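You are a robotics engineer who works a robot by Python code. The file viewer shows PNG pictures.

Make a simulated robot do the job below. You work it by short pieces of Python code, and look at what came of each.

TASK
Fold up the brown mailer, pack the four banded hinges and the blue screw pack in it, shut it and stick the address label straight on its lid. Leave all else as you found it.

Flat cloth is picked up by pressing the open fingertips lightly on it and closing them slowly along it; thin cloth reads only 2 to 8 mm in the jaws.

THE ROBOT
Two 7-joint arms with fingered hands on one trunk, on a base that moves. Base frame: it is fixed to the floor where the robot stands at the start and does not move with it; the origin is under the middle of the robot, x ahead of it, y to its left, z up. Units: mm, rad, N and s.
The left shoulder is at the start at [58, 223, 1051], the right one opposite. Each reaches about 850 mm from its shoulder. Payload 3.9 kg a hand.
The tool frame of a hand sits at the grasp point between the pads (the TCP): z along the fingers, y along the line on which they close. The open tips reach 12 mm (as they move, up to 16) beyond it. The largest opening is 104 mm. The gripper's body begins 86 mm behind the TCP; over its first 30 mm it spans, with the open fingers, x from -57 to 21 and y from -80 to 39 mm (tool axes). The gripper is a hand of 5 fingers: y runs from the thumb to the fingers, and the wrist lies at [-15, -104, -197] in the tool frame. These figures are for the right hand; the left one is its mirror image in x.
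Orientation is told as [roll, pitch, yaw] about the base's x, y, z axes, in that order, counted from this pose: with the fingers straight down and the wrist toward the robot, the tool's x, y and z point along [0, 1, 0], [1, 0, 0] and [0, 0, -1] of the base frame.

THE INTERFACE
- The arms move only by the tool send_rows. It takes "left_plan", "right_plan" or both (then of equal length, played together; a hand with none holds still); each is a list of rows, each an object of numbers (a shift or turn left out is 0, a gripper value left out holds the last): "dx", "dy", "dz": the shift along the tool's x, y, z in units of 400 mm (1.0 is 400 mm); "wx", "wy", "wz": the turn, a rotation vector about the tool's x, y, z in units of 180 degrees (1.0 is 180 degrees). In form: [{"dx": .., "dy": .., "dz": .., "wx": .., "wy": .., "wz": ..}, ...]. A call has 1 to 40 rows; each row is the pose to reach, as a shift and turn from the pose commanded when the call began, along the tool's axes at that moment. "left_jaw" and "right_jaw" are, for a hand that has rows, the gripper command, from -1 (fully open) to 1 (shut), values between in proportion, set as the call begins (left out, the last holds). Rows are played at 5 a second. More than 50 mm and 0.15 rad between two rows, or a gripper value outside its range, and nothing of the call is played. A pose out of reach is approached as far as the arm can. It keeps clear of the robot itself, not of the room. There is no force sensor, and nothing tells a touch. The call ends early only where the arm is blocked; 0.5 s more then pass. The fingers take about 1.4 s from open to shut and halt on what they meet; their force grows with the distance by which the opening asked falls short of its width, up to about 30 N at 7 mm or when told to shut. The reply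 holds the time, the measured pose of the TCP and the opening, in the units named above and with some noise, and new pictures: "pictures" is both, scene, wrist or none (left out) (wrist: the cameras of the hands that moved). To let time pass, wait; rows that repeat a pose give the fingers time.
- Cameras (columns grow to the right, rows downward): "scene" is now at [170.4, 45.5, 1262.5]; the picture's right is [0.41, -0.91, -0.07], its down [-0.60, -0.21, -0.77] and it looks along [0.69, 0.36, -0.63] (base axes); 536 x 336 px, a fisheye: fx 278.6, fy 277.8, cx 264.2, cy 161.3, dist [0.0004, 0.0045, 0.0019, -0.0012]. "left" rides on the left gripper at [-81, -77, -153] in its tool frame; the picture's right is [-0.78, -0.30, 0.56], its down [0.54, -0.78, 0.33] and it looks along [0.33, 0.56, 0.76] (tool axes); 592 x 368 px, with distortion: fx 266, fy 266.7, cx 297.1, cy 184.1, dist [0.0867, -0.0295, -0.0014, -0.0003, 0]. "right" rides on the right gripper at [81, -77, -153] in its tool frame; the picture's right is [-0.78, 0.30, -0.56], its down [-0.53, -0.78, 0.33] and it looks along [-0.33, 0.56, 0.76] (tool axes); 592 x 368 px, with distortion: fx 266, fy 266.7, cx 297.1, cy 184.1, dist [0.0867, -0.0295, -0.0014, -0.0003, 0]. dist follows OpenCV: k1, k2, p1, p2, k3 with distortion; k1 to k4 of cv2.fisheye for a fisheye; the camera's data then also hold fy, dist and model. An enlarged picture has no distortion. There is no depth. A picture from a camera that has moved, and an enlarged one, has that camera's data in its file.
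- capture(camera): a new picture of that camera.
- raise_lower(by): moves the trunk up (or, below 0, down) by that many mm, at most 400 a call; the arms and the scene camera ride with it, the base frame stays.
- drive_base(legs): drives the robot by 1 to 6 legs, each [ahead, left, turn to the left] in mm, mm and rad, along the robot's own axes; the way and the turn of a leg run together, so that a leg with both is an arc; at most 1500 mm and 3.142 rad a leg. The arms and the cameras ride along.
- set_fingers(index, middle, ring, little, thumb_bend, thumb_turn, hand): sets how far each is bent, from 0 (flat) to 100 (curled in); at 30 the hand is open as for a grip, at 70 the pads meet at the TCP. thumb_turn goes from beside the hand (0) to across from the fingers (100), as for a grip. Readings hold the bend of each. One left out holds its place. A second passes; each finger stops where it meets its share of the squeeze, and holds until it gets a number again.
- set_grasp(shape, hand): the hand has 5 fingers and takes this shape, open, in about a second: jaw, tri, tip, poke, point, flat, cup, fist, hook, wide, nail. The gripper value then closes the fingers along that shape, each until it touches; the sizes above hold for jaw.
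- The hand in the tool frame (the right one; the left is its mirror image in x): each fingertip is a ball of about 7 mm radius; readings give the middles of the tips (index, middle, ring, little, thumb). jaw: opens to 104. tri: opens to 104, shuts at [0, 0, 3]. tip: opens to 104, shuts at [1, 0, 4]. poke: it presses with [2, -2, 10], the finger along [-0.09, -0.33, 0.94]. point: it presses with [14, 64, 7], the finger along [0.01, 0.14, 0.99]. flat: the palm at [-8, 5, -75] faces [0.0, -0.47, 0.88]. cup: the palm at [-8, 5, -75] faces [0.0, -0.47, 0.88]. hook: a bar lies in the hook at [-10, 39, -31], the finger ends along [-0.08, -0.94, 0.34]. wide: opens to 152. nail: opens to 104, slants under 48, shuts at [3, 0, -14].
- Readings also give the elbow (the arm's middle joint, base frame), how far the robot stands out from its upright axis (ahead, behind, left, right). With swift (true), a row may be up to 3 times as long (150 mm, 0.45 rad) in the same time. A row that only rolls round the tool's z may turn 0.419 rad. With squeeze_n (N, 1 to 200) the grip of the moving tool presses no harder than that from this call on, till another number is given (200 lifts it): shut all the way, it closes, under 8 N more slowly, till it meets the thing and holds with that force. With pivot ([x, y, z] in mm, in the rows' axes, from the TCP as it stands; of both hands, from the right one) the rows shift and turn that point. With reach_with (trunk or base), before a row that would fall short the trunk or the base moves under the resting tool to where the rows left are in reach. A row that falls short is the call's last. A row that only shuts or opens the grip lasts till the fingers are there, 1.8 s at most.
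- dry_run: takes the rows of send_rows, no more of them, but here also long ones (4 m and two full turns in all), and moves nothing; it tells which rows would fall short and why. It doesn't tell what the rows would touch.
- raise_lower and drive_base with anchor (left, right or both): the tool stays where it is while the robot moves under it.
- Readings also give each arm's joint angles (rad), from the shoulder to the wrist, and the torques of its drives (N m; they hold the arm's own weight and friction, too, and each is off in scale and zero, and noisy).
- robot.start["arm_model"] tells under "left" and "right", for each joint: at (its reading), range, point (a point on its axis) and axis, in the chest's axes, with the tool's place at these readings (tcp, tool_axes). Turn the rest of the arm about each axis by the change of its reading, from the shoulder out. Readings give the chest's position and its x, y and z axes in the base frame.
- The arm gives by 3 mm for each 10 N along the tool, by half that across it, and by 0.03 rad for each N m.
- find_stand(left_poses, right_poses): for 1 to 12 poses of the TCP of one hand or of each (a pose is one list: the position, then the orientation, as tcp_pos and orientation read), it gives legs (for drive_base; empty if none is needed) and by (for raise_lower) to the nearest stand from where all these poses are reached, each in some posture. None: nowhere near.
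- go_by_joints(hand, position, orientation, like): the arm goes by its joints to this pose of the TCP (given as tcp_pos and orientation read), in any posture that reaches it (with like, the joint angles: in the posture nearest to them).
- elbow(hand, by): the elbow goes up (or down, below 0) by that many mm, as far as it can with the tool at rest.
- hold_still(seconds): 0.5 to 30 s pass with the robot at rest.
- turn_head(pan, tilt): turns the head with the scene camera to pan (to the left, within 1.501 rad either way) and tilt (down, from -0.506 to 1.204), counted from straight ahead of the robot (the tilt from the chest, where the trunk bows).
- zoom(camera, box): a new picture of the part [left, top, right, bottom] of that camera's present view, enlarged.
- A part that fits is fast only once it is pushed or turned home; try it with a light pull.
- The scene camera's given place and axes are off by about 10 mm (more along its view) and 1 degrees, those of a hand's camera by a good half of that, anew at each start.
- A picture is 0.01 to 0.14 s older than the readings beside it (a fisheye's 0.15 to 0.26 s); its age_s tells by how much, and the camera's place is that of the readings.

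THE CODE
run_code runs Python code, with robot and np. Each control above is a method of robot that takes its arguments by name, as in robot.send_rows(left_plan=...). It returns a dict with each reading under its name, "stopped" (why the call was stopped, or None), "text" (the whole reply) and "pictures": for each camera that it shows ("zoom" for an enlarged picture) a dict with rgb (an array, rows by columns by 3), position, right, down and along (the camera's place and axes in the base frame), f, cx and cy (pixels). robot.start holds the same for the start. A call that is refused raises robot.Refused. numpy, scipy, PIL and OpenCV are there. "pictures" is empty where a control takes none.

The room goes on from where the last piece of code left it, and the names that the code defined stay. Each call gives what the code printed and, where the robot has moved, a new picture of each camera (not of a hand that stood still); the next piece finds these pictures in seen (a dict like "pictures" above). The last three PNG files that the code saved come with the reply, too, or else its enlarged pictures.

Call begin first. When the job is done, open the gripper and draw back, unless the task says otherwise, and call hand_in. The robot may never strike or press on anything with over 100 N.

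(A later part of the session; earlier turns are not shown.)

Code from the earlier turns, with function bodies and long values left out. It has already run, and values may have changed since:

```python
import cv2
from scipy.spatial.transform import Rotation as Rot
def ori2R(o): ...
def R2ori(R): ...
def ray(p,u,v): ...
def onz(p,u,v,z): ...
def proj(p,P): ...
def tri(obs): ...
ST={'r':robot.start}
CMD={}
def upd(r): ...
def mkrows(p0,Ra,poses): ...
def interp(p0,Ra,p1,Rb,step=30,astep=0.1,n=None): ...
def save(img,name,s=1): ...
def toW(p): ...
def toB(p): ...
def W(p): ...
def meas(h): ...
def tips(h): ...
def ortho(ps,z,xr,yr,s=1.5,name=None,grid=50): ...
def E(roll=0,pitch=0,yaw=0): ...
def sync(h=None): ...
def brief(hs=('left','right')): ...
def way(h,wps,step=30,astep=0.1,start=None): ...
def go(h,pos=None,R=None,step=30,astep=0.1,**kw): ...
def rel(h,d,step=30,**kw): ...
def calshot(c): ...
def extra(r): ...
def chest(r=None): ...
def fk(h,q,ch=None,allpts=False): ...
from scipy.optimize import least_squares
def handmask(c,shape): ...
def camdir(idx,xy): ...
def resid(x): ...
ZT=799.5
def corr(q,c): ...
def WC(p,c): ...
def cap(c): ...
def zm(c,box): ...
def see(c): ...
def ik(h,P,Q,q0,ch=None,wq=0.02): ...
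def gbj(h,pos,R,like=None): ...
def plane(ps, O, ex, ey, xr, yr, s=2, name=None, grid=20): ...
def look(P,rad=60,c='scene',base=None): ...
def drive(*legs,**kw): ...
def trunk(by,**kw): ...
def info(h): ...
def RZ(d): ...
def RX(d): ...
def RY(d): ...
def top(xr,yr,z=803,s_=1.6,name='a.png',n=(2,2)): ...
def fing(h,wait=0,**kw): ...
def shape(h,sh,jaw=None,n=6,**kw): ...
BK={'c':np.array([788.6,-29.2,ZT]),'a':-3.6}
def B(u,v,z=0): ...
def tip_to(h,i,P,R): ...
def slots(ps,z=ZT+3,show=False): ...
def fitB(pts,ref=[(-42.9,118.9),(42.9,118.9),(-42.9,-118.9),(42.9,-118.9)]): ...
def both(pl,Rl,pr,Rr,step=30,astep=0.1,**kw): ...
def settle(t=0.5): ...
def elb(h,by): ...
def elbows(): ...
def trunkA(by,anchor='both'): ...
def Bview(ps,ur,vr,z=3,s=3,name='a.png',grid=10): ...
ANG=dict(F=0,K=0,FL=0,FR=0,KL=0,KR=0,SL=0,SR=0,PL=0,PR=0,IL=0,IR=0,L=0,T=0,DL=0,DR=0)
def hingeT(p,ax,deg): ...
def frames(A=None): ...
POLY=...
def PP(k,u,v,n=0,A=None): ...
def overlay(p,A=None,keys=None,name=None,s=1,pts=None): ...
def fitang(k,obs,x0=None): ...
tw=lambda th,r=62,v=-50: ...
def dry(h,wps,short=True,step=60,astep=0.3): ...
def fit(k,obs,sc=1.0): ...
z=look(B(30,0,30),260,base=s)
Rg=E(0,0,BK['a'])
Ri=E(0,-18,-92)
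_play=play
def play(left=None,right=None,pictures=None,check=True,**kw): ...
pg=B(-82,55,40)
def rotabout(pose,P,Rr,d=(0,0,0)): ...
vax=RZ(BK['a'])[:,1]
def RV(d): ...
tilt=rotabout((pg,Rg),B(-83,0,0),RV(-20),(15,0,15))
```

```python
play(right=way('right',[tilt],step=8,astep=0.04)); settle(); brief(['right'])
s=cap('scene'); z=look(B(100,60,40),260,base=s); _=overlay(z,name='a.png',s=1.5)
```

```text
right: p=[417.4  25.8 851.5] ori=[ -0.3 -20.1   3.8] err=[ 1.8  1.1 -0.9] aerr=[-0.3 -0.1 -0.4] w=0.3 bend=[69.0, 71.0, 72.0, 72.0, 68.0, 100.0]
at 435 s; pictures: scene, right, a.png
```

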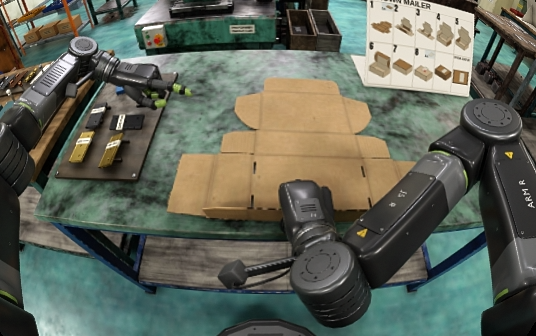

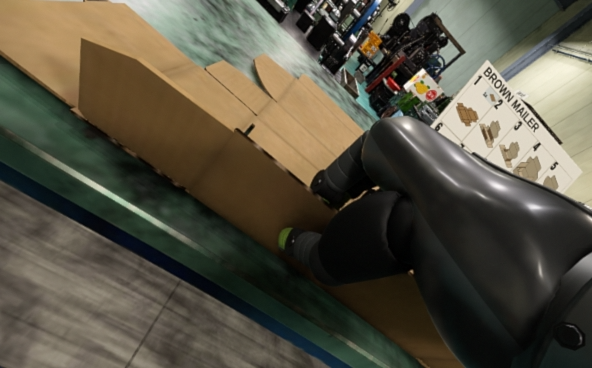

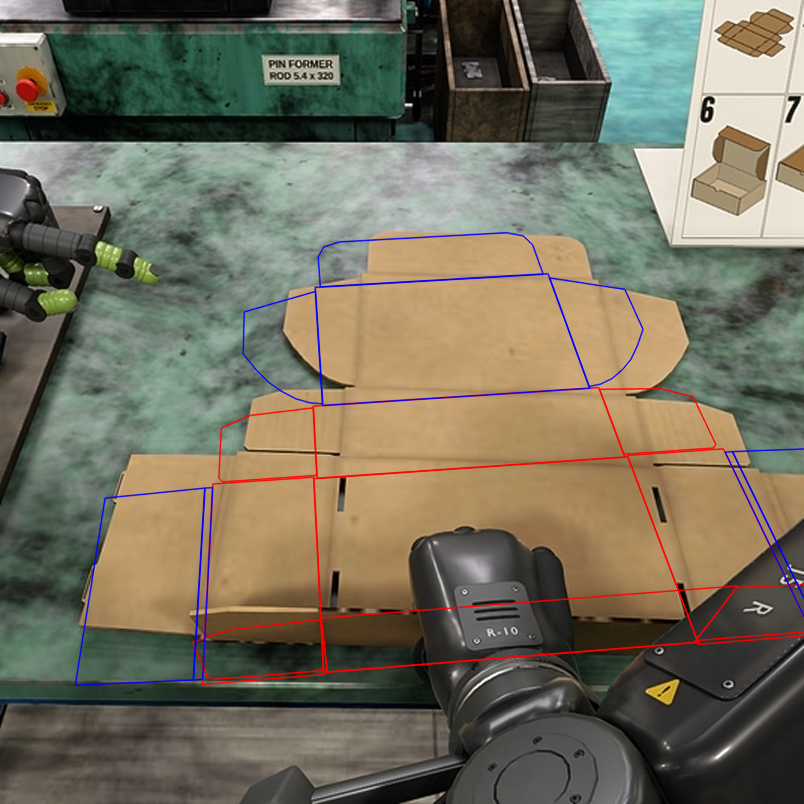

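```python
l=cap('left'); zl=zm('left',[250,0,592,213]); save(zl['rgb'],'b.png',2)
```

```text
at 435 s; pictures: b.png
```

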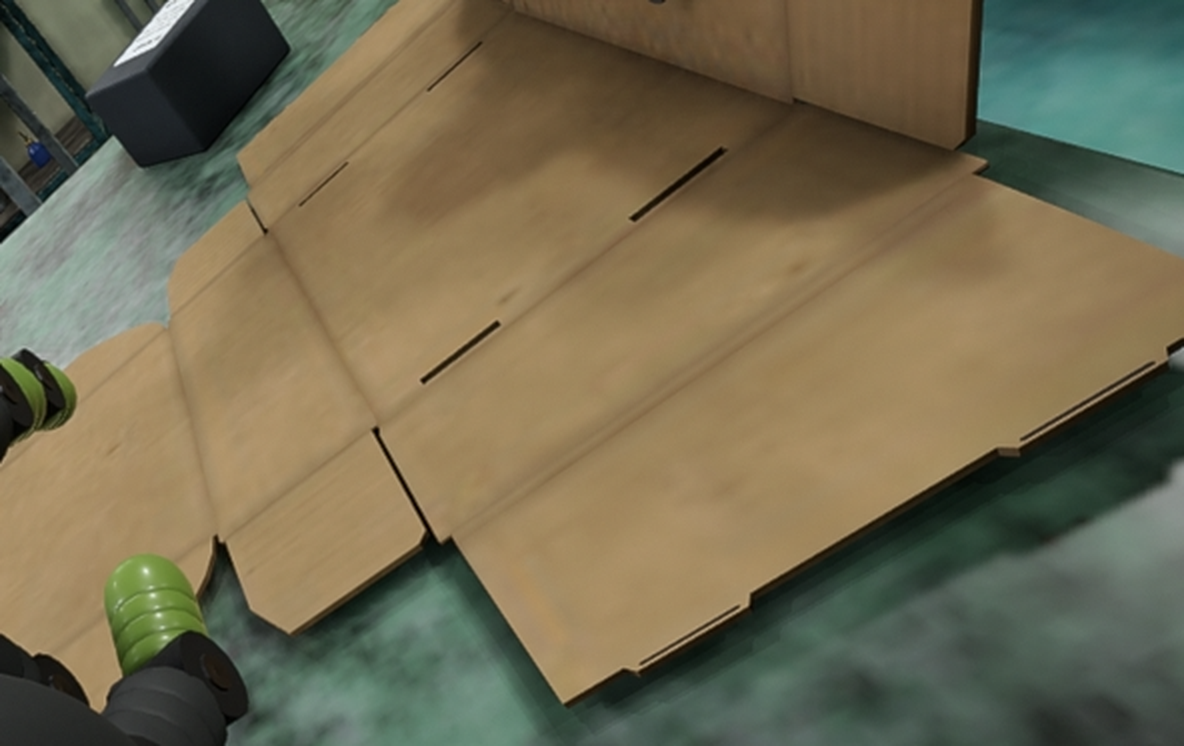

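```python
BK['p']=0.; BK['r']=0.
def fit(k,obs,sc=1.0,quiet=False):
    def get(n): return BK['c']['xyz'.index(n)] if n in ('x','y','z') else BK[n] if n in ('a','p','r') else ANG[n]
    def put(x):
        for n,v in zip(k,x):
            if n in ('x','y','z'): BK['c']=np.array(BK['c'],float); BK['c']['xyz'.index(n)]=v
            elif n in ('a','p','r'): BK[n]=v
            else: ANG[n]=v
        BK['tilt']=RY(BK['p'])@RX(BK['r'])
    def f(x):
        put(x); out=[]
        for o in obs:
            s_=o[0].get('sc',sc)
            out.append(proj(o[0],PP(o[3],o[4],o[5],o[6] if len(o)>6 else 0))[0]-[(o[1]+0.5)/s_-0.5,(o[2]+0.5)/s_-0.5])
        return np.concatenate(out)
    x0=np.array([float(get(n)) for n in k])
    s=least_squares(lambda d:f(x0+d),np.zeros(len(k))); e=f(x0+s.x); print(dict(zip(k,(x0+s.x).round(1).tolist())),'res',e.round(1))
def flat(): BK['p']=BK['r']=0.; BK['tilt']=np.eye(3); BK['c']=np.r_[BK['c'][:2],ZT]
z['sc']=1.5; zl['sc']=2
fit(['x','y','z','a','p','r','F','K','L'],[(z,342,494,'B',43,119,1.5),(z,659,504,'B',43,-119,1.5),(z,335,588,'B',-43,119,1.5),(z,191,611,'FL',-141,199),(z,289,293,'DL',287,182.5,1.5),(z,675,301,'DR',287,-182.5,1.5),(z,689,343,'DR',229,-182.5,1.5),
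 (zl,460,353,'B',43,119,1.5),(zl,678,185,'B',-43,119,1.5),(zl,324,184,'B',43,-119,1.5),(zl,455,66,'B',-43,-119,1.5),(zl,289,632,'KL',141,199,1.5),(zl,216,537,'L',161,114.5,1.5)])
for k,u,v in [('B',-81,125),('B',-81,-125),('B',81,125),('KL',141,199),('DL',229,182),('T',389,0),('IL',76,285),('IR',76,-285),('IR',-76,-285)]: print(k,u,v,PP(k,u,v)-[0,0,ZT])
```

```text
{'x': 501.2, 'y': -32.2, 'z': 806.1, 'a': -2.9, 'p': 1.9, 'r': 0.7, 'F': 76.0, 'K': 0.0, 'L': 1.3} res [-0.3 -0.3 -0.3  0.1 -0.7  1.9 -0.9 -0.1  1.  -1.1  0.   0.9 -0.4  0.2 -0.3 -0.1 -1.2  0.4 -0.7  0.1 -0.9  0.3  1.3  0.3 -0.1 -1.5]
B -81 125 [426.773  96.644  12.211]
B -81 -125 [ 414.082 -153.017    9.276]
B 81 125 [588.481  88.486   6.915]
KL 141 199 [652.13  159.363   5.851]
DL 229 182 [739.143 137.933   4.45 ]
T 389 0 [889.691 -51.925   0.895]
IL 76 285 [591.613 248.52    8.957]
IR 76 -285 [ 562.676 -320.706    2.265]
IR -76 -285 [ 410.95  -313.051    7.234]
at 435 s; pictures: none, as the robot has not moved
```

```python
rel('right',[0,0,85],step=12); settle(1); brief(['right'])
s=cap('scene'); z=look(B(100,60,40),260,base=s); z['sc']=1.5; save(z['rgb'],'a.png',1.5)
zl=zm('left',[200,0,592,243]); zl['sc']=2; save(zl['rgb'],'b.png',2)
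```

```text
Traceback (most recent call last):
  File "code58", line 2, in <module>
    rel('right',[0,0,85],step=12); settle(1); brief(['right'])
    ~~~^^^^^^^^^^^^^^^^^^^^^^^^^^
  File "code11", line 40, in rel
    return go(h,CMD[h][0]+np.array(d,float),None,step,**kw)
  File "code11", line 38, in go
    return play(**{h:way(h,[(pos,R)],step,astep)},**kw)
  File "code53", line 9, in play
    if 'fall short' in t: raise RuntimeError('DRY: '+' | '.join(l[:400] for l in t.split('\n') if 'short' in l))
                          ^^^^^^^^^^^^^^^^^^^^^^^^^^^^^^^^^^^^^^^^^^^^^^^^^^^^^^^^^^^^^^^^^^^^^^^^^^^^^^^^^^^^^^
RuntimeError: DRY: right hand would fall short: row 1, 2, 3, 4, 5, 6, 7, 8 (row 1: joint 4 at its end (1 is at the shoulder); short by 12.0 mm and 0.0 rad; the last pose is in reach with the trunk moved by 50.0 mm; with reach_with the robot looks for a place from which the rows are in reach)
at 435 s; pictures: scene
```

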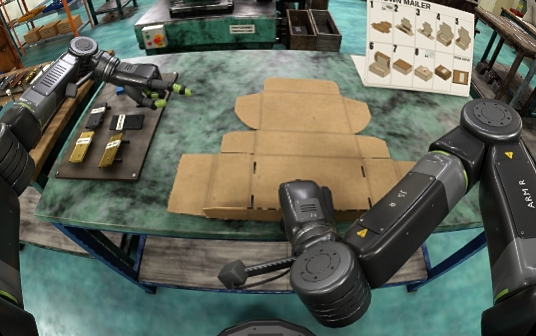

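```python
print(ST['r']['right_joint angles'])
for d in ([20,15,85],[30,15,85],[30,25,85]):
    t=dry('right',[CMD['right'][0]+d],step=12); print(d,t)
    if 'every' in t: break
rel('right',d,step=12); settle(1); brief(['right'])
s=cap('scene'); z=look(B(100,60,40),260,base=s); z['sc']=1.5; save(z['rgb'],'a.png',1.5)
zl=zm('left',[200,0,592,243]); zl['sc']=2; save(zl['rgb'],'b.png',2)
```

```text
[1.628, 0.37, -1.908, 2.508, 0.368, -1.923, 2.021]
[20, 15, 85] [8] every row is in reach
right: p=[436.4  38.8 936.6] ori=[ -0.2 -20.1   4.1] err=[ 0.8 -0.8 -0.8] aerr=[-0.2 -0.1 -0. ] w=0.3 bend=[69.0, 71.0, 72.0, 72.0, 68.0, 100.0]
at 438 s; pictures: scene, right, a.png, b.png
```

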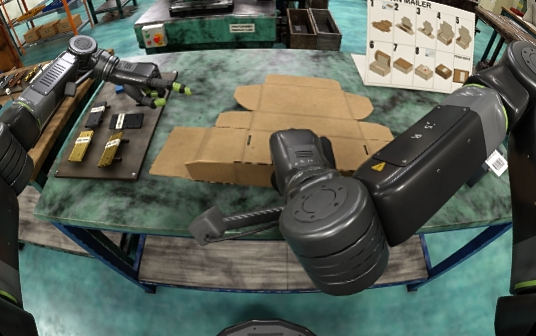

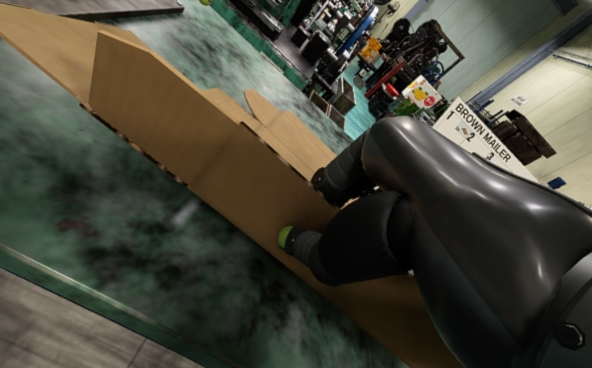

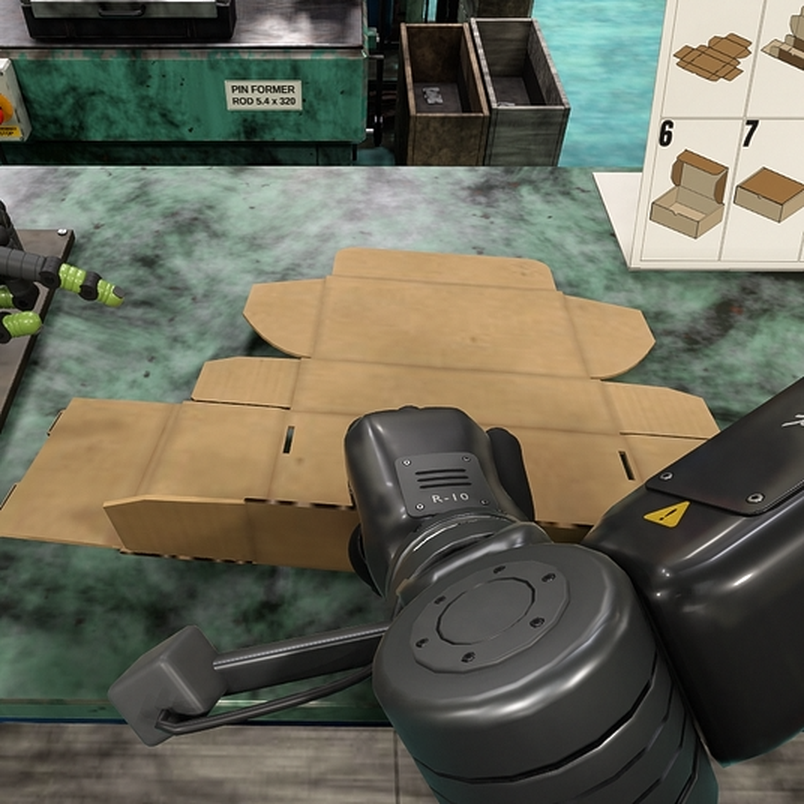

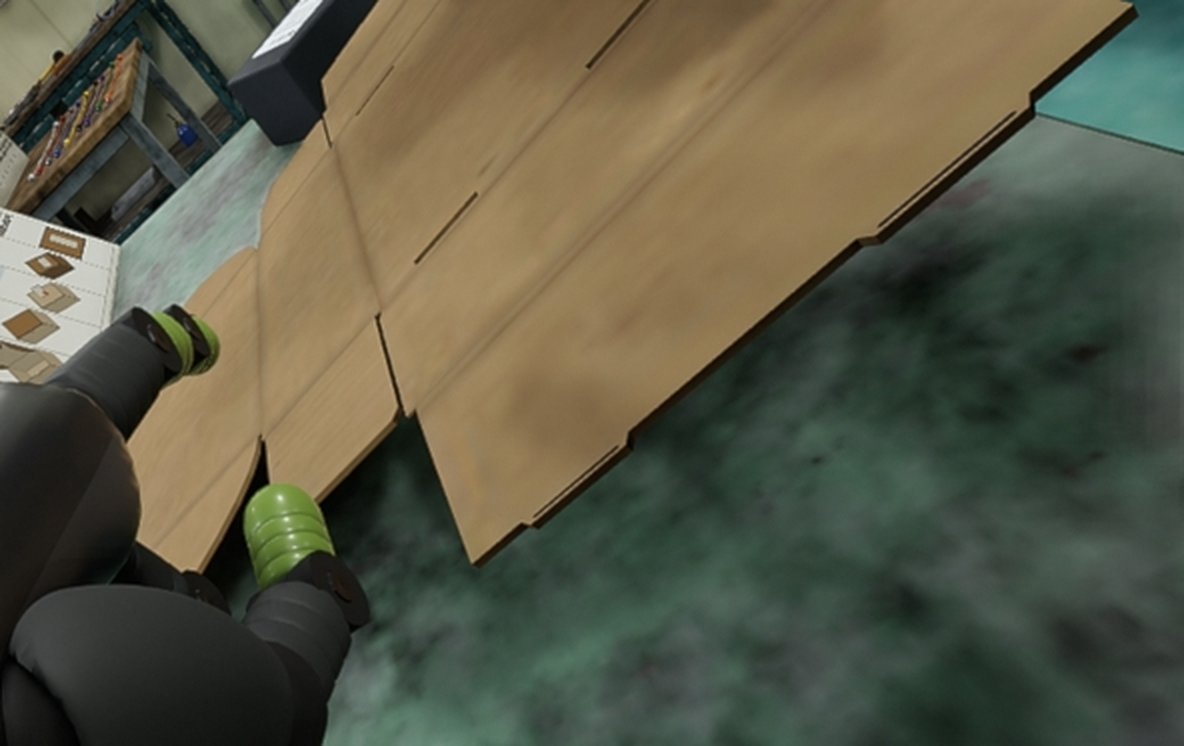

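```python
BK['c'][2]=870; BK['p']=10
fit(['x','y','z','a','p','r','F','K','L'],[(z,289,440,'B',43,119,1.5),(z,626,465,'B',43,-119,1.5),(z,104,503,'FL',-141,199),(z,248,285,'DL',287,182.5,1.5),(z,243,316,'DL',229,182.5,1.5),(z,641,310,'DR',287,-182.5,1.5),(z,655,341,'DR',229,-182.5,1.5),
 (zl,446,228,'B',43,119,1.5),(zl,375,91,'B',43,-119,1.5),(zl,261,436,'L',161,114.5,1.5),(zl,378,315,'B',82,123,1.5)])
for k,u,v in [('B',-81,125),('B',-81,-125),('B',81,125),('KL',141,199),('L',175,100),('DL',191,160),('DL',229,182),('T',389,0),('IL',76,285),('IR',76,-285),('IR',-76,-285)]: print(k,u,v,PP(k,u,v)-[0,0,ZT])
```

```text
{'x': 514.7, 'y': -21.2, 'z': 876.1, 'a': -5.2, 'p': 12.4, 'r': 1.3, 'F': 68.2, 'K': 0.2, 'L': 2.1} res [-0.6 -0.1 -0.3 -0.6 -0.1 -0.   3.2  0.1 -0.1 -1.1 -1.2 -0.2 -0.9  0.1 -0.   1.3 -0.6  0.1  0.7 -0.6  1.  -1.6]
B -81 125 [448.255 110.374  98.109]
B -81 -125 [ 424.233 -138.412   92.754]
B 81 125 [605.805  95.911  63.283]
KL 141 199 [671.308 164.187  52.162]
L 175 100 [694.995  62.605  43.405]
DL 191 160 [716.442 120.861  41.865]
DL 229 182 [755.799 139.302  35.628]
T 389 0 [895.127 -56.347   3.484]
IL 76 285 [616.316 255.581  67.785]
IR 76 -285 [ 561.546 -311.651   55.574]
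IR -76 -285 [ 413.722 -298.081   88.251]
at 438 s; pictures: none, as the robot has not moved
```

```python
go('right',CMD['right'][0]+[0,0,85],E(0,12,10),step=10,astep=0.06); settle(1); brief(['right'])
s=cap('scene'); z=look(B(100,60,20),260,base=s); z['sc']=1.5; save(z['rgb'],'a.png',1.5)
zl=zm('left',[200,0,592,243]); zl['sc']=2; save(zl['rgb'],'b.png',2)
```

```text
right: p=[ 436.5   39.  1023.2] ori=[-0.4 11.9  9.7] err=[ 0.9 -0.7  0.8] aerr=[-0.4 -0.1 -0.2] w=0.3 bend=[68.0, 71.0, 72.0, 72.0, 68.0, 100.0]
at 442 s; pictures: scene, right, a.png, b.png
```

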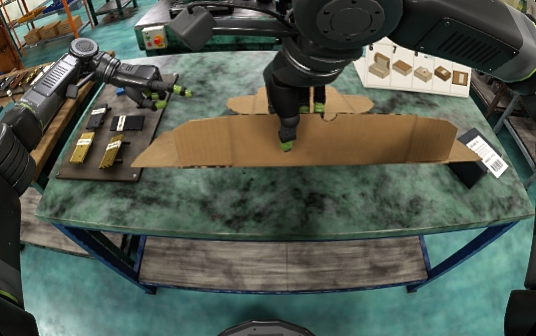

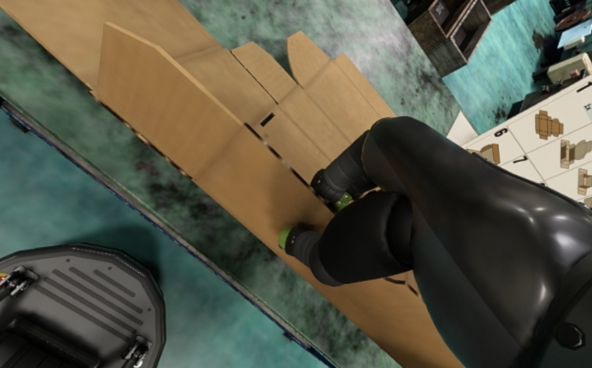

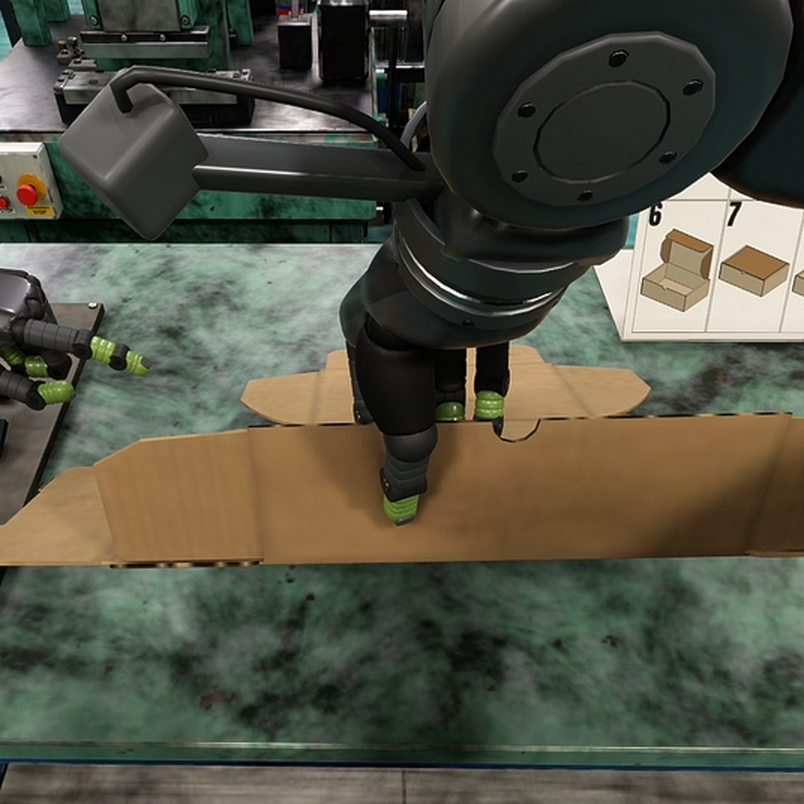

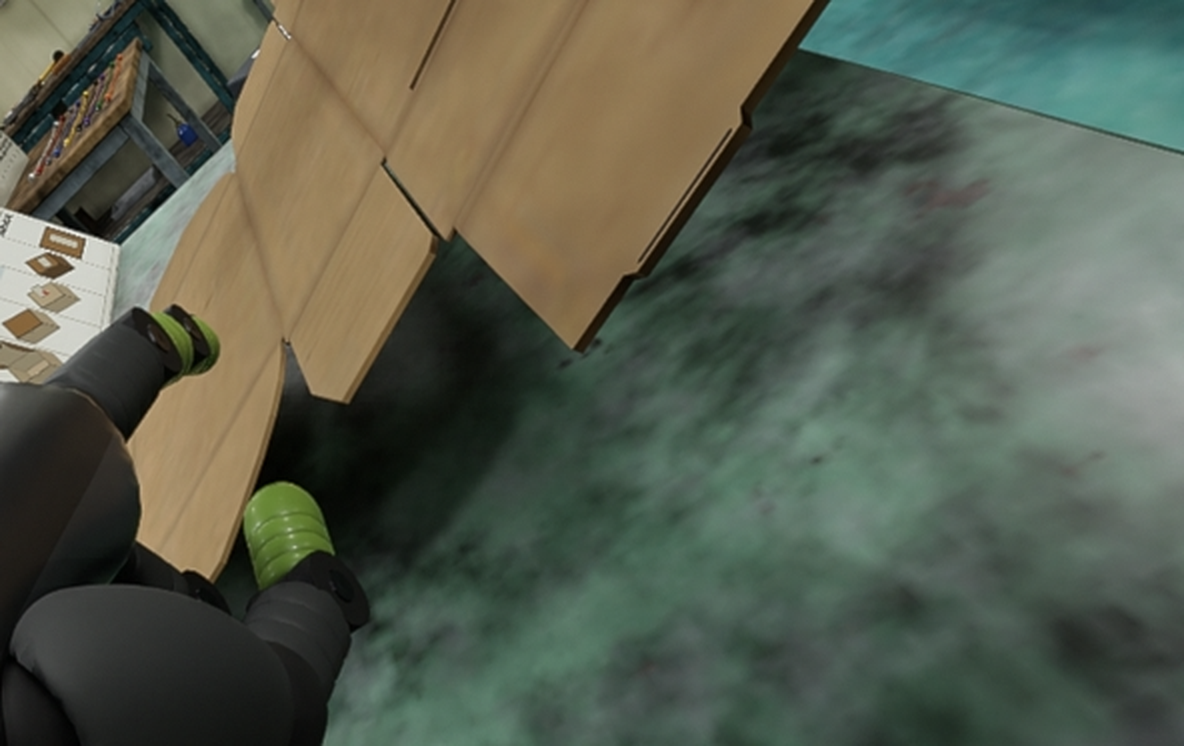

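```python
BK['c'][2]=950; BK['p']=22; ANG['F']=85
fit(['x','y','z','a','p','r','F','K','L'],[(z,93,465,'FL',-141,199),(z,247,427,'F',-159,122.5),(z,792,413,'F',-159,-122.5),(z,247,380,'DL',287,182.5,1.5),(z,240,404,'DL',229,182.5,1.5),(z,631,369,'DR',287,-182.5,1.5),(z,651,390,'DR',229,-182.5,1.5),
 (zl,411,90,'B',59.5,119,1.5),(zl,283,342,'L',161,114.5,1.5),(zl,384,160,'B',82,123,1.5),(zl,345,403,'KL',141,199,1.5),(zl,310,395,'KL',153,175,1.5)])
for k,u,v in [('B',-81,125),('B',-81,-125),('B',81,125),('KL',141,199),('L',175,100),('DL',191,160),('DL',229,182),('T',389,0),('IL',76,285),('IR',76,-285),('IR',-76,-285)]: print(k,u,v,PP(k,u,v)-[0,0,ZT])
```

```text
{'x': 494.7, 'y': -20.2, 'z': 949.2, 'a': -2.4, 'p': 26.2, 'r': -2.4, 'F': 77.2, 'K': 2.5, 'L': 2.9} res [-0.1 -0.1 -0.2  0.2 -0.1 -0.1  1.8  0.6  0.7 -2.3 -1.3  0.6 -0.9 -0.6  0.1  0.8 -0.2 -1.5 -0.3 -0.2 -0.9 -0.4  2.3  0.5]
B -81 125 [425.709 107.81  182.168]
B -81 -125 [ 419.823 -141.945  191.525]
B 81 125 [570.929 101.708 110.628]
KL 141 199 [627.578 173.439  83.767]
L 175 100 [656.668  73.312  74.568]
DL 191 160 [673.029 132.689  66.647]
DL 229 182 [709.051 153.325  52.344]
T 389 0 [854.254 -34.146   2.398]
IL 76 285 [570.214 261.74  106.848]
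IR 76 -285 [ 556.794 -307.703  128.181]
IR -76 -285 [ 420.539 -301.977  195.305]
at 442 s; pictures: none, as the robot has not moved
```

```python
Ri=E(0,-18,-90)
play(left=way('left',[(tip_to('left',0,[648,205,880],Ri),Ri),tip_to('left',0,[648,195,ZT+52],Ri)],step=15)); elbows(); info('left')
go('left',tip_to('left',0,[650,70,ZT+47],Ri),step=10); settle(); info('left'); elbows()
s=cap('scene'); z=look(B(100,160,-20),200,base=s); save(z['rgb'],'a.png',1.5)
```

```text
elbows [ 375.  442. 1012.] [ 374. -286. 1192.]
left cmd [659.4 279.4 798.1] err [ 0.3  0.1 -1.8] tipz [50.1 49.5 52.6 57.4 32.4] tq [12.77, 1.11, 5.5, 0.62, 1.29, -0.23, 0.01]
left cmd [661.4 154.4 793.1] err [-1.3  0.8 -0.7] tipz [46.2 45.6 48.6 53.5 28.5] tq [13.34, 1.12, 6.29, 0.93, 1.24, 0.03, 0.02]
elbows [ 389.  408. 1009.] [ 374. -285. 1189.]
at 447 s; pictures: scene, left, a.png
```

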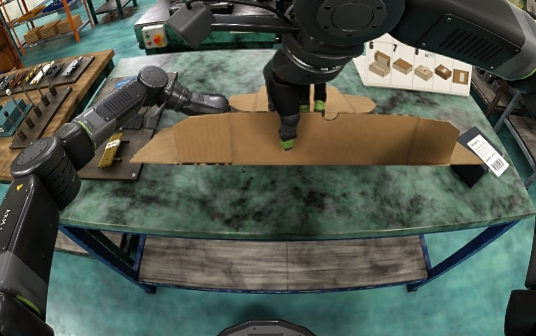

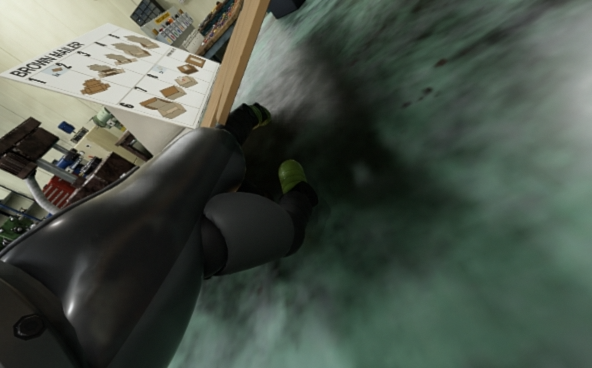

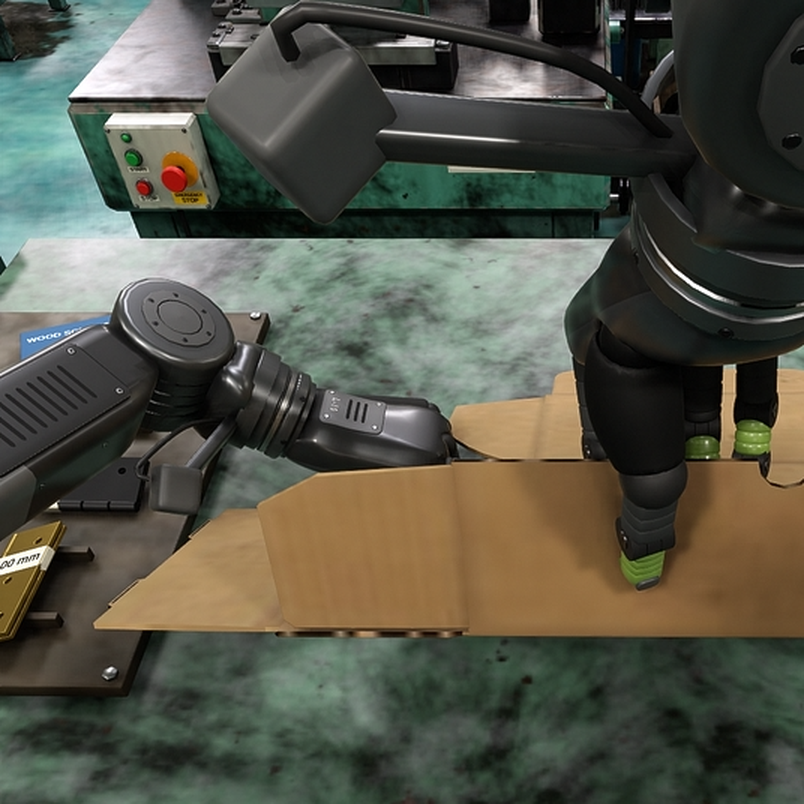

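```python
both(tip_to('left',0,[668,70,ZT+55],Ri),Ri,[425,39,940],E(0,5,10),step=10)
both(tip_to('left',0,[678,70,ZT+60],Ri),Ri,[410,39,843],E(0,-8,8),step=8); settle(); brief()
play(right=[CMD['right']]*4,right_jaw=-0.2); settle()
s=cap('scene'); z=look(B(80,40,-130),260,base=s); z['sc']=1.5; save(z['rgb'],'a.png',1.5)
```

```text
left: p=[691.9 153.2 808.7] ori=[  0.1 -17.9 -90. ] err=[ 0.5  0.5 -1.1] aerr=[ 0.1 -0.1  0. ] w=54.4 bend=[0.0, 100.0, 100.0, 100.0, 99.0, 87.0]
right: p=[410.6  38.5 843.1] ori=[ 0.1 -8.1  7.8] err=[ 0.6 -0.5  0.1] aerr=[ 0.1 -0.1 -0.2] w=0.3 bend=[70.0, 72.0, 72.0, 72.0, 68.0, 100.0]
at 457 s; pictures: scene, right, left, a.png
```

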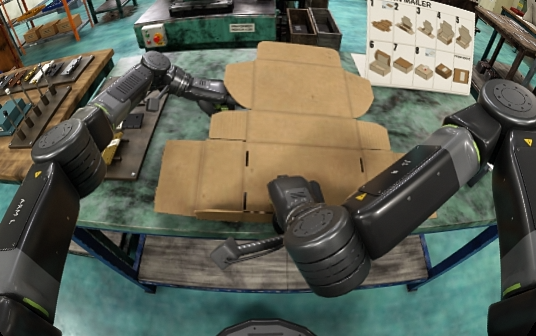

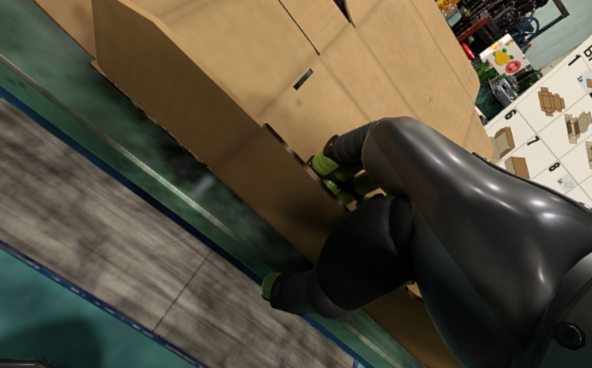

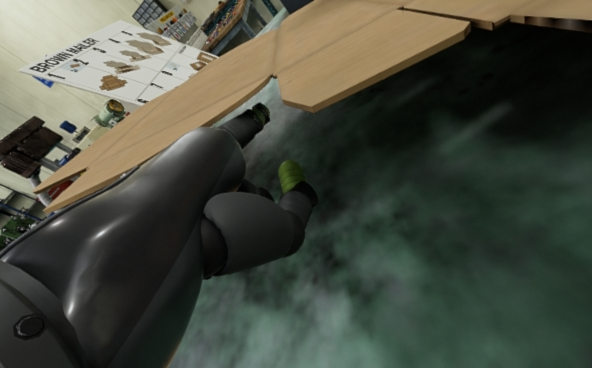

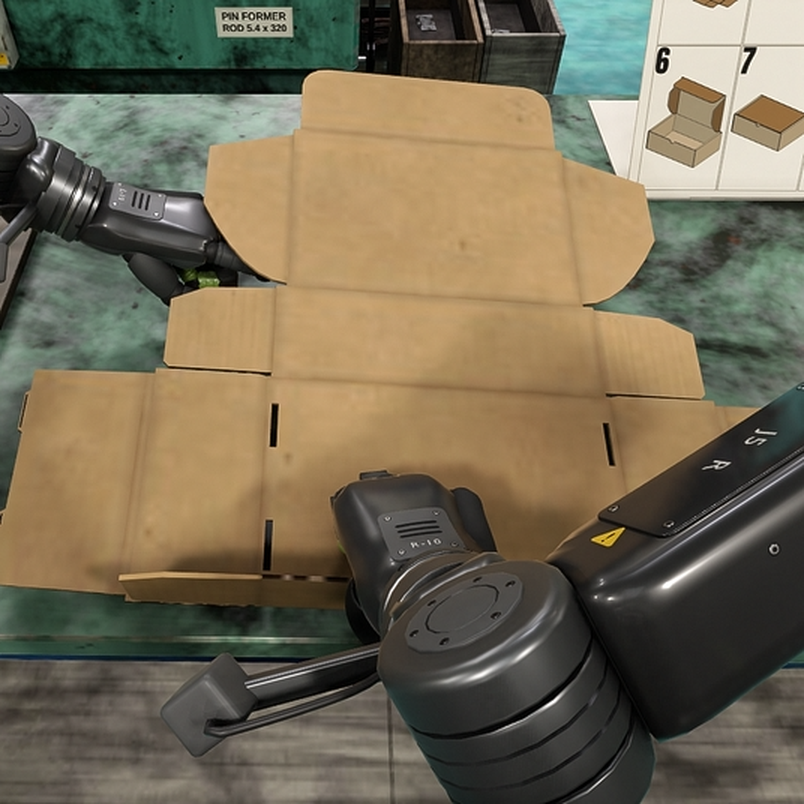

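```python
BK['c'][2]=825; BK['p']=-18; ANG['F']=85
fit(['x','y','z','a','p','r','F','K','L'],[(z,274,425,'B',43,119,1.5),(z,608,444,'B',43,-119,1.5),(z,268,545,'B',-43,119,1.5),(z,120,578,'FL',-141,199),(z,209,145,'DL',287,182.5,1.5),(z,204,201,'DL',229,182.5,1.5),(z,642,184,'DR',287,-182.5,1.5),(z,655,240,'DR',229,-182.5,1.5),(z,34,370,'IL',76,285.5,1.5),(z,170,298,'KL',141,199,1.5),(z,694,335,'KR',141,-199,1.5)])
for k,u,v in [('B',-81,125),('B',-81,-125),('B',81,125),('KL',141,199),('L',175,100),('DL',191,160),('DL',229,182),('T',389,0),('F',-159,55)]: print(k,u,v,PP(k,u,v)-[0,0,ZT])
play(right=way('right',[(CMD['right'][0]+[0,0,30],E(0,-4,6)),(CMD['right'][0]+[15,0,110],E(0,3,0))],step=15))
fing('right',1.5,index=27,middle=27,ring=27,little=20,thumb_bend=32,thumb_turn=0)
```

```text
{'x': 488.7, 'y': -20.7, 'z': 835.4, 'a': -1.5, 'p': -10.2, 'r': 6.4, 'F': 84.4, 'K': 7.6, 'L': -4.1} res [ 0.1  0.4  0.3  0.9  0.4 -0.3 -0.1 -0.  -0.2  0.4 -0.8  0.8  1.1  0.1 -0.2 -0.4  0.2 -0.5  0.1 -0.9 -0.9 -0.4]
B -81 125 [409.429 105.406  36.832]
B -81 -125 [ 407.942 -143.073    9.336]
B 81 125 [568.834 101.289  65.415]
KL 141 199 [626.369 172.473  91.846]
L 175 100 [658.446  72.854  90.23 ]
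DL 191 160 [674.34  131.977 100.614]
DL 229 182 [711.372 152.627 112.024]
T 389 0 [865.664 -33.383 129.858]
F -159 55 [387.731  27.704 103.732]
right [27.0, 27.0, 27.0, 21.0, 33.0, 25.0] [[5.9, 62.9, 1.5], [-10.9, 65.1, 3.1], [-28.2, 63.7, -0.9], [-45.6, 62.5, -23.7], [96.1, -41.8, -47.2]]
at 462 s; pictures: scene, right
```

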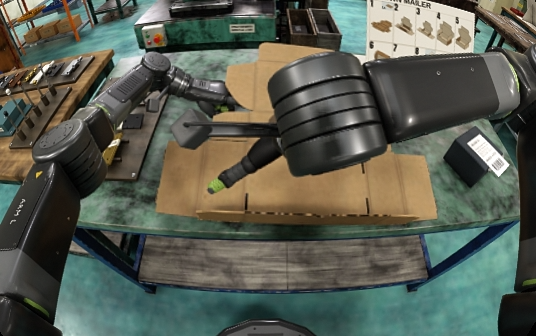

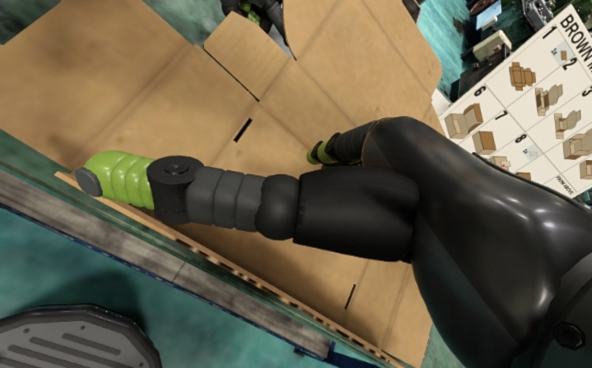

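```python
fing('right',2,thumb_bend=100,thumb_turn=0)
Rp=E(0,2,0)
go('right',tip_to('right',1,[492,30,ZT+70],Rp),Rp,step=15)
go('right',tip_to('right',1,[494,30,ZT+14],Rp),Rp,step=5); go('right',tip_to('right',1,[494,30,ZT+4],Rp),Rp,step=3); settle(); info('right'); info('left')
s=cap('scene'); z=look([560,40,840],260,base=s); z['sc']=1.5; save(z['rgb'],'a.png',1.5)
```

```text
right [27.0, 27.0, 27.0, 19.0, 100.0, 20.0] [[5.9, 62.9, 1.5], [-10.9, 65.1, 3.1], [-28.2, 63.7, -0.9], [-45.5, 64.4, -24.0], [38.5, 41.6, -50.1]]
right cmd [430.3  40.9 810. ] err [ 2.9 -0.6  7.7] tipz [16.1 12.2 18.6 41.7 68.2] tq [8.97, -1.16, 2.46, 0.4, 0.71, 0.59, -0.12]
left cmd [691.4 152.7 809.8] err [-1.1  0.3 -2.3] tipz [70.  60.6 63.6 68.5 43.7] tq [14.62, -2.59, 4.77, 1.24, 1.83, -0.89, -0.04]
at 473 s; pictures: scene, right, a.png
```

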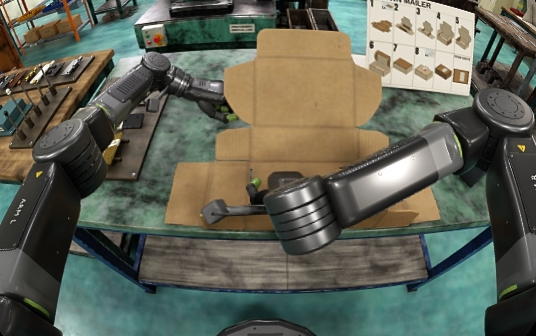

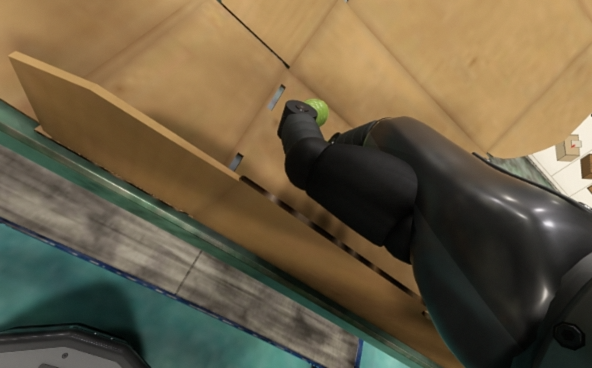

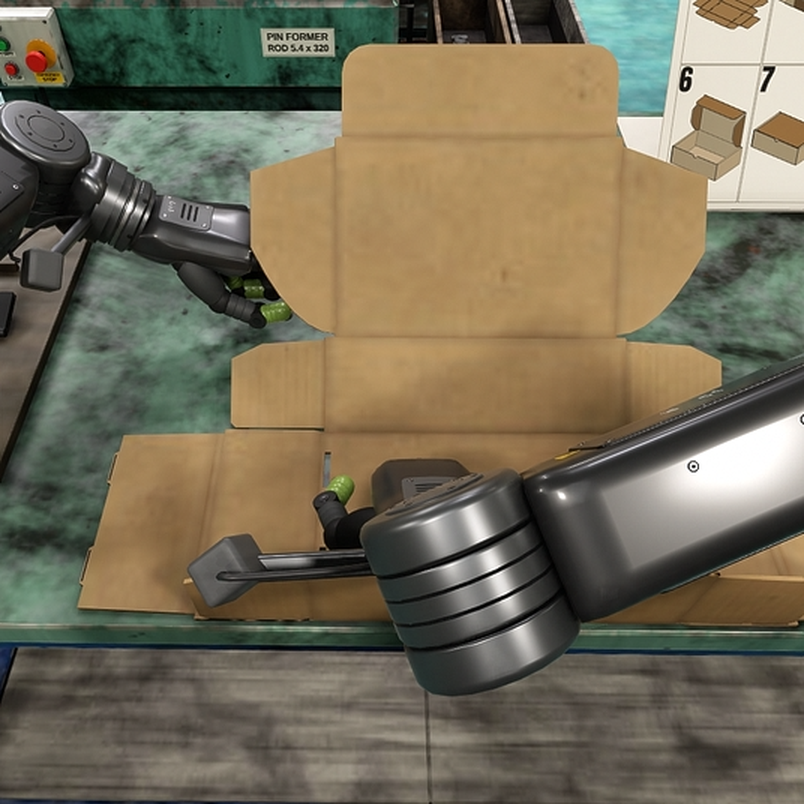

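```python
flat(); ANG['K']=40; ANG['L']=0
rc=see('right'); rc['sc']=1
fit(['x','y','a','F','K','L','DL'],[(z,123,435,'IL',76,285.5,1.5),(z,78,607,'IL',-76,285.5,1.5),(z,182,580,'FL',-141,199),(z,326,338,'K',159,122.5,1.5),(z,626,339,'K',159,-122.5,1.5),(z,251,171,'DL',287,182.5,1.5),(z,708,179,'DR',287,-182.5,1.5),(z,706,248,'DR',229,-182.5,1.5),(z,335,137,'L',317.5,114.5,1.5),(z,622,136,'L',317.5,-114.5,1.5),(rc,276,97,'B',43,119,1.5),(rc,10,55,'FL',-141,199)])
_=overlay(z,name='a.png',s=1.5,pts=tips('left')[:1])
print(ST['r']['left_bend'],ST['r']['left_fingertips'],ST['r']['right_bend'],ST['r']['right_fingertips'])
def inpanel(k,P): 
    q=np.linalg.inv(frames()[k])@np.r_[P,1]; return q[:3]-[0,0,1.5]
print(inpanel('L',tips('left')[0]))
```

```text
{'x': 486.9, 'y': -25.6, 'a': -1.6, 'F': 86.4, 'K': 38.1, 'L': 4.7, 'DL': 13.1} res [ 0.6 -0.6 -1.   0.4  0.7  0.6 -0.9 -1.1  0.4 -0.6 -0.7 -0.2 -0.2 -1.4 -0.9  1.9  0.1  0.   0.8  0.9  0.5  0.7  0.1 -0.2]
[0.0, 100.0, 100.0, 100.0, 99.0, 87.0] [[-10.9, 101.0, -32.4], [11.5, -6.6, -57.5], [25.6, -10.2, -61.9], [36.7, -9.0, -66.6], [-18.1, 31.0, -27.4]] [27.0, 31.0, 27.0, 19.0, 100.0, 20.0] [[5.9, 62.9, 1.5], [-11.3, 58.3, 5.5], [-28.2, 63.7, -0.9], [-45.5, 64.4, -24.0], [39.6, 42.1, -50.5]]
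[207.993  97.904 -17.623]
at 473 s; pictures: a.png
```

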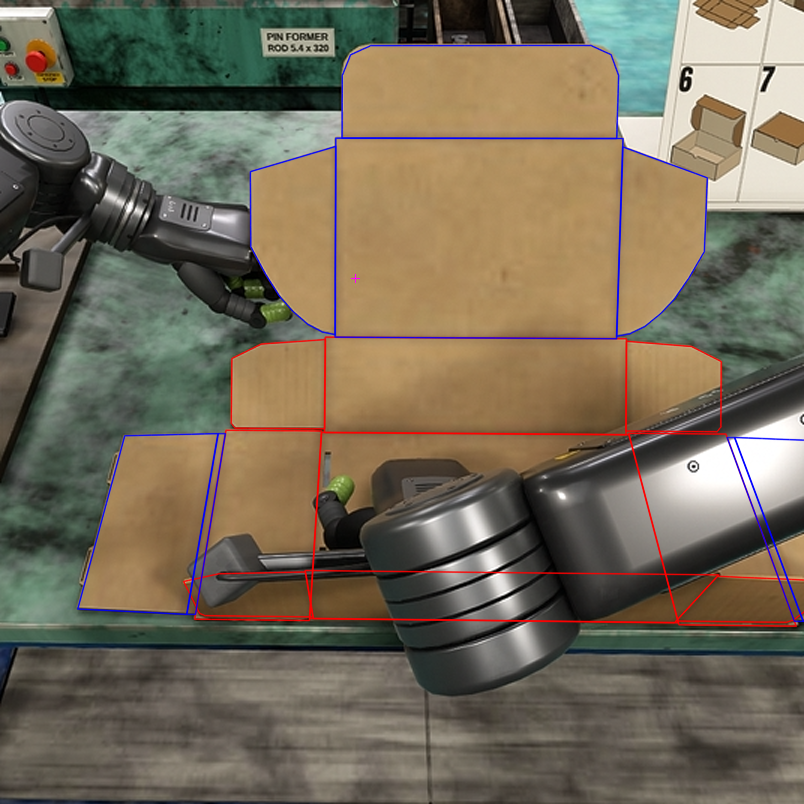

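```python
def kpose(th,r=108,v=88):
    yaw=np.interp(th,[40,80],[-90,-101]); R=E(0,-18,yaw)
    R=RY(-max(0,th-90)*0.9)@R
    return (tip_to('left',0,PP('K',81+r,v,-9,{'K':th}),R),R)
path=[kpose(t,np.interp(t,[40,70],[125,108])) for t in range(42,91,3)]
play(left=way('left',[path[0]],step=8)+path[1:]); settle(); info('left'); info('right'); elbows()
s=cap('scene'); z=look([540,40,900],260,base=s); z['sc']=1.5; _=overlay(z,{'K':90,'L':0,'DL':0},name='a.png',s=1.5,pts=tips('left')[:1])
```

```text
left cmd [606.5 142.2 847. ] err [-0.3 -0.3  0.2] tipz [108.9 100.3 103.4 108.2  83.4] tq [12.55, -0.29, 6.87, 1.25, 1.11, -0.45, -0.09]
right cmd [430.3  40.9 810. ] err [ 2.5 -0.5  7.4] tipz [15.8 11.9 18.3 41.5 67.9] tq [9.41, -0.75, 2.72, 0.23, 0.55, 0.53, -0.17]
elbows [ 383.  436. 1035.] [ 404. -264. 1076.]
at 478 s; pictures: scene, left, a.png
```

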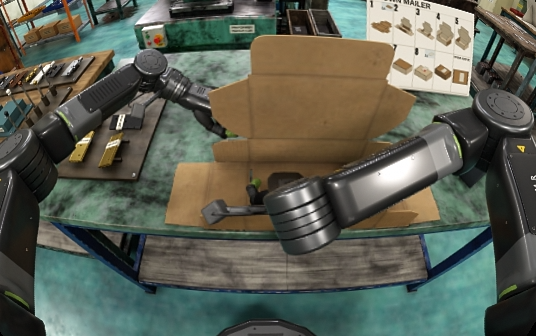

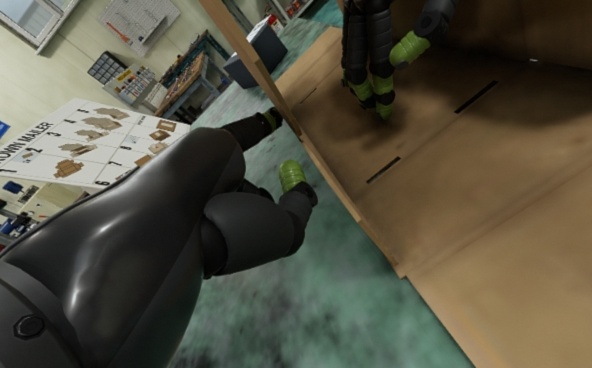

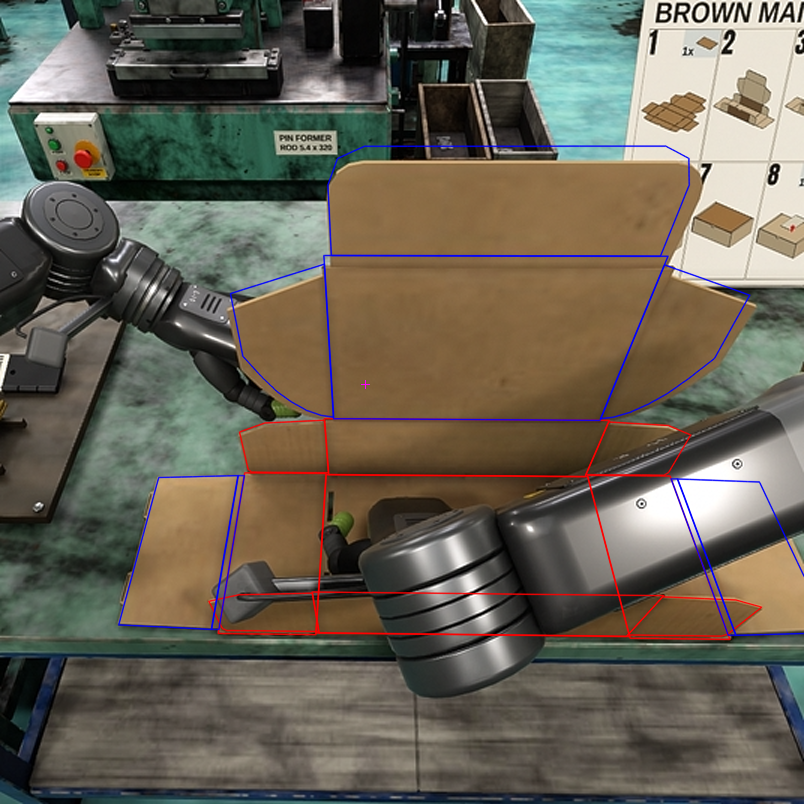

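```python
def armpts(h,q=None):
    P,Q,pts,ax=fk(h,q if q is not None else ST['r'][h+'_joint angles'],allpts=True); return pts[1],pts[3],pts[5]
def panelpts(k,A=None,n=6):
    q=np.array(POLY[k],float); lo,hi=q.min(0),q.max(0)
    g=np.array([(a,b) for a in np.linspace(lo[0],hi[0],int((hi[0]-lo[0])/n)+2) for b in np.linspace(lo[1],hi[1],int((hi[1]-lo[1])/n)+2)])
    m=np.array([cv2.pointPolygonTest(q.astype(np.float32),(float(a),float(b)),True)>=-0.5 for a,b in g]); g=g[m]
    return (np.c_[g,np.full(len(g),1.5),np.ones(len(g))]@frames(A)[k].T)[:,:3]
def segdist(P,a,b):
    t=np.clip((P-a)@(b-a)/((b-a)@(b-a)),0,1); return np.linalg.norm(P-a-t[:,None]*(b-a),axis=1)
sh,el,wr=armpts('right'); print(sh,el,wr)
ax=(wr-sh)/np.linalg.norm(wr-sh)
LP=np.vstack([panelpts(k,{'K':124,'L':6,'DL':0}) for k in ('L','T','DL','DR')]); FP=np.vstack([panelpts(k) for k in ('F','FR')])
for a in range(-80,81,20):
    e=sh+Rot.from_rotvec(ax*np.radians(a)).as_matrix()@(el-sh); print(a,e.round(),segdist(LP,e,wr).min().round(),segdist(FP,e,wr).min().round())
```

```text
[  93.593 -157.226 1084.028] [ 403.708 -264.17  1075.802] [ 328.784   23.187 1015.491]
-80 [ 290.  -26. 1312.] 52.0 155.0
-60 [ 343. -103. 1291.] 47.0 155.0
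-40 [ 382. -174. 1240.] 41.0 155.0
-20 [ 403. -230. 1165.] 30.0 155.0
0 [ 404. -264. 1076.] 11.0 155.0
20 [ 383. -273.  983.] 40.0 121.0
40 [ 345. -255.  897.] 56.0 71.0
60 [ 292. -213.  829.] 56.0 94.0
80 [ 233. -151.  787.] 56.0 119.0
at 478 s; pictures: none, as the robot has not moved
```

```python
play(left=[kpose(t) for t in range(85,49,-7)]); settle()
rel('right',[0,0,18],step=6); fing('right',0.5,index=30,middle=28,ring=30)
Rp=E(0,3,0)
go('right',tip_to('right',1,[457,42,ZT+22],Rp),Rp,step=12)
elb('right',-150)
sh,el,wr=armpts('right'); print(el,wr,segdist(LP,el,wr).min().round(),segdist(FP,el,wr).min().round())
s=cap('scene'); z=look([540,40,900],260,base=s); z['sc']=1.5; _=overlay(z,{'K':57,'L':0,'DL':0},name='a.png',s=1.5,pts=tips('left')[:1])
```

```text
right [30.0, 28.0, 30.0, 19.0, 100.0, 20.0] [[5.3, 58.8, 2.4], [-11.3, 61.8, 4.3], [-26.9, 59.5, 0.0], [-45.5, 64.4, -24.0], [38.1, 41.5, -51.0]]
right elbow [ 378.595 -242.201  953.4  ] [1.257, 0.33, -1.398, 2.334, 0.651, -2.012, 1.693] [] None
[ 383.314 -243.233  950.501] [ 299.924   35.919 1033.894] 55.0 91.0
at 486 s; pictures: scene, right, left, a.png
```

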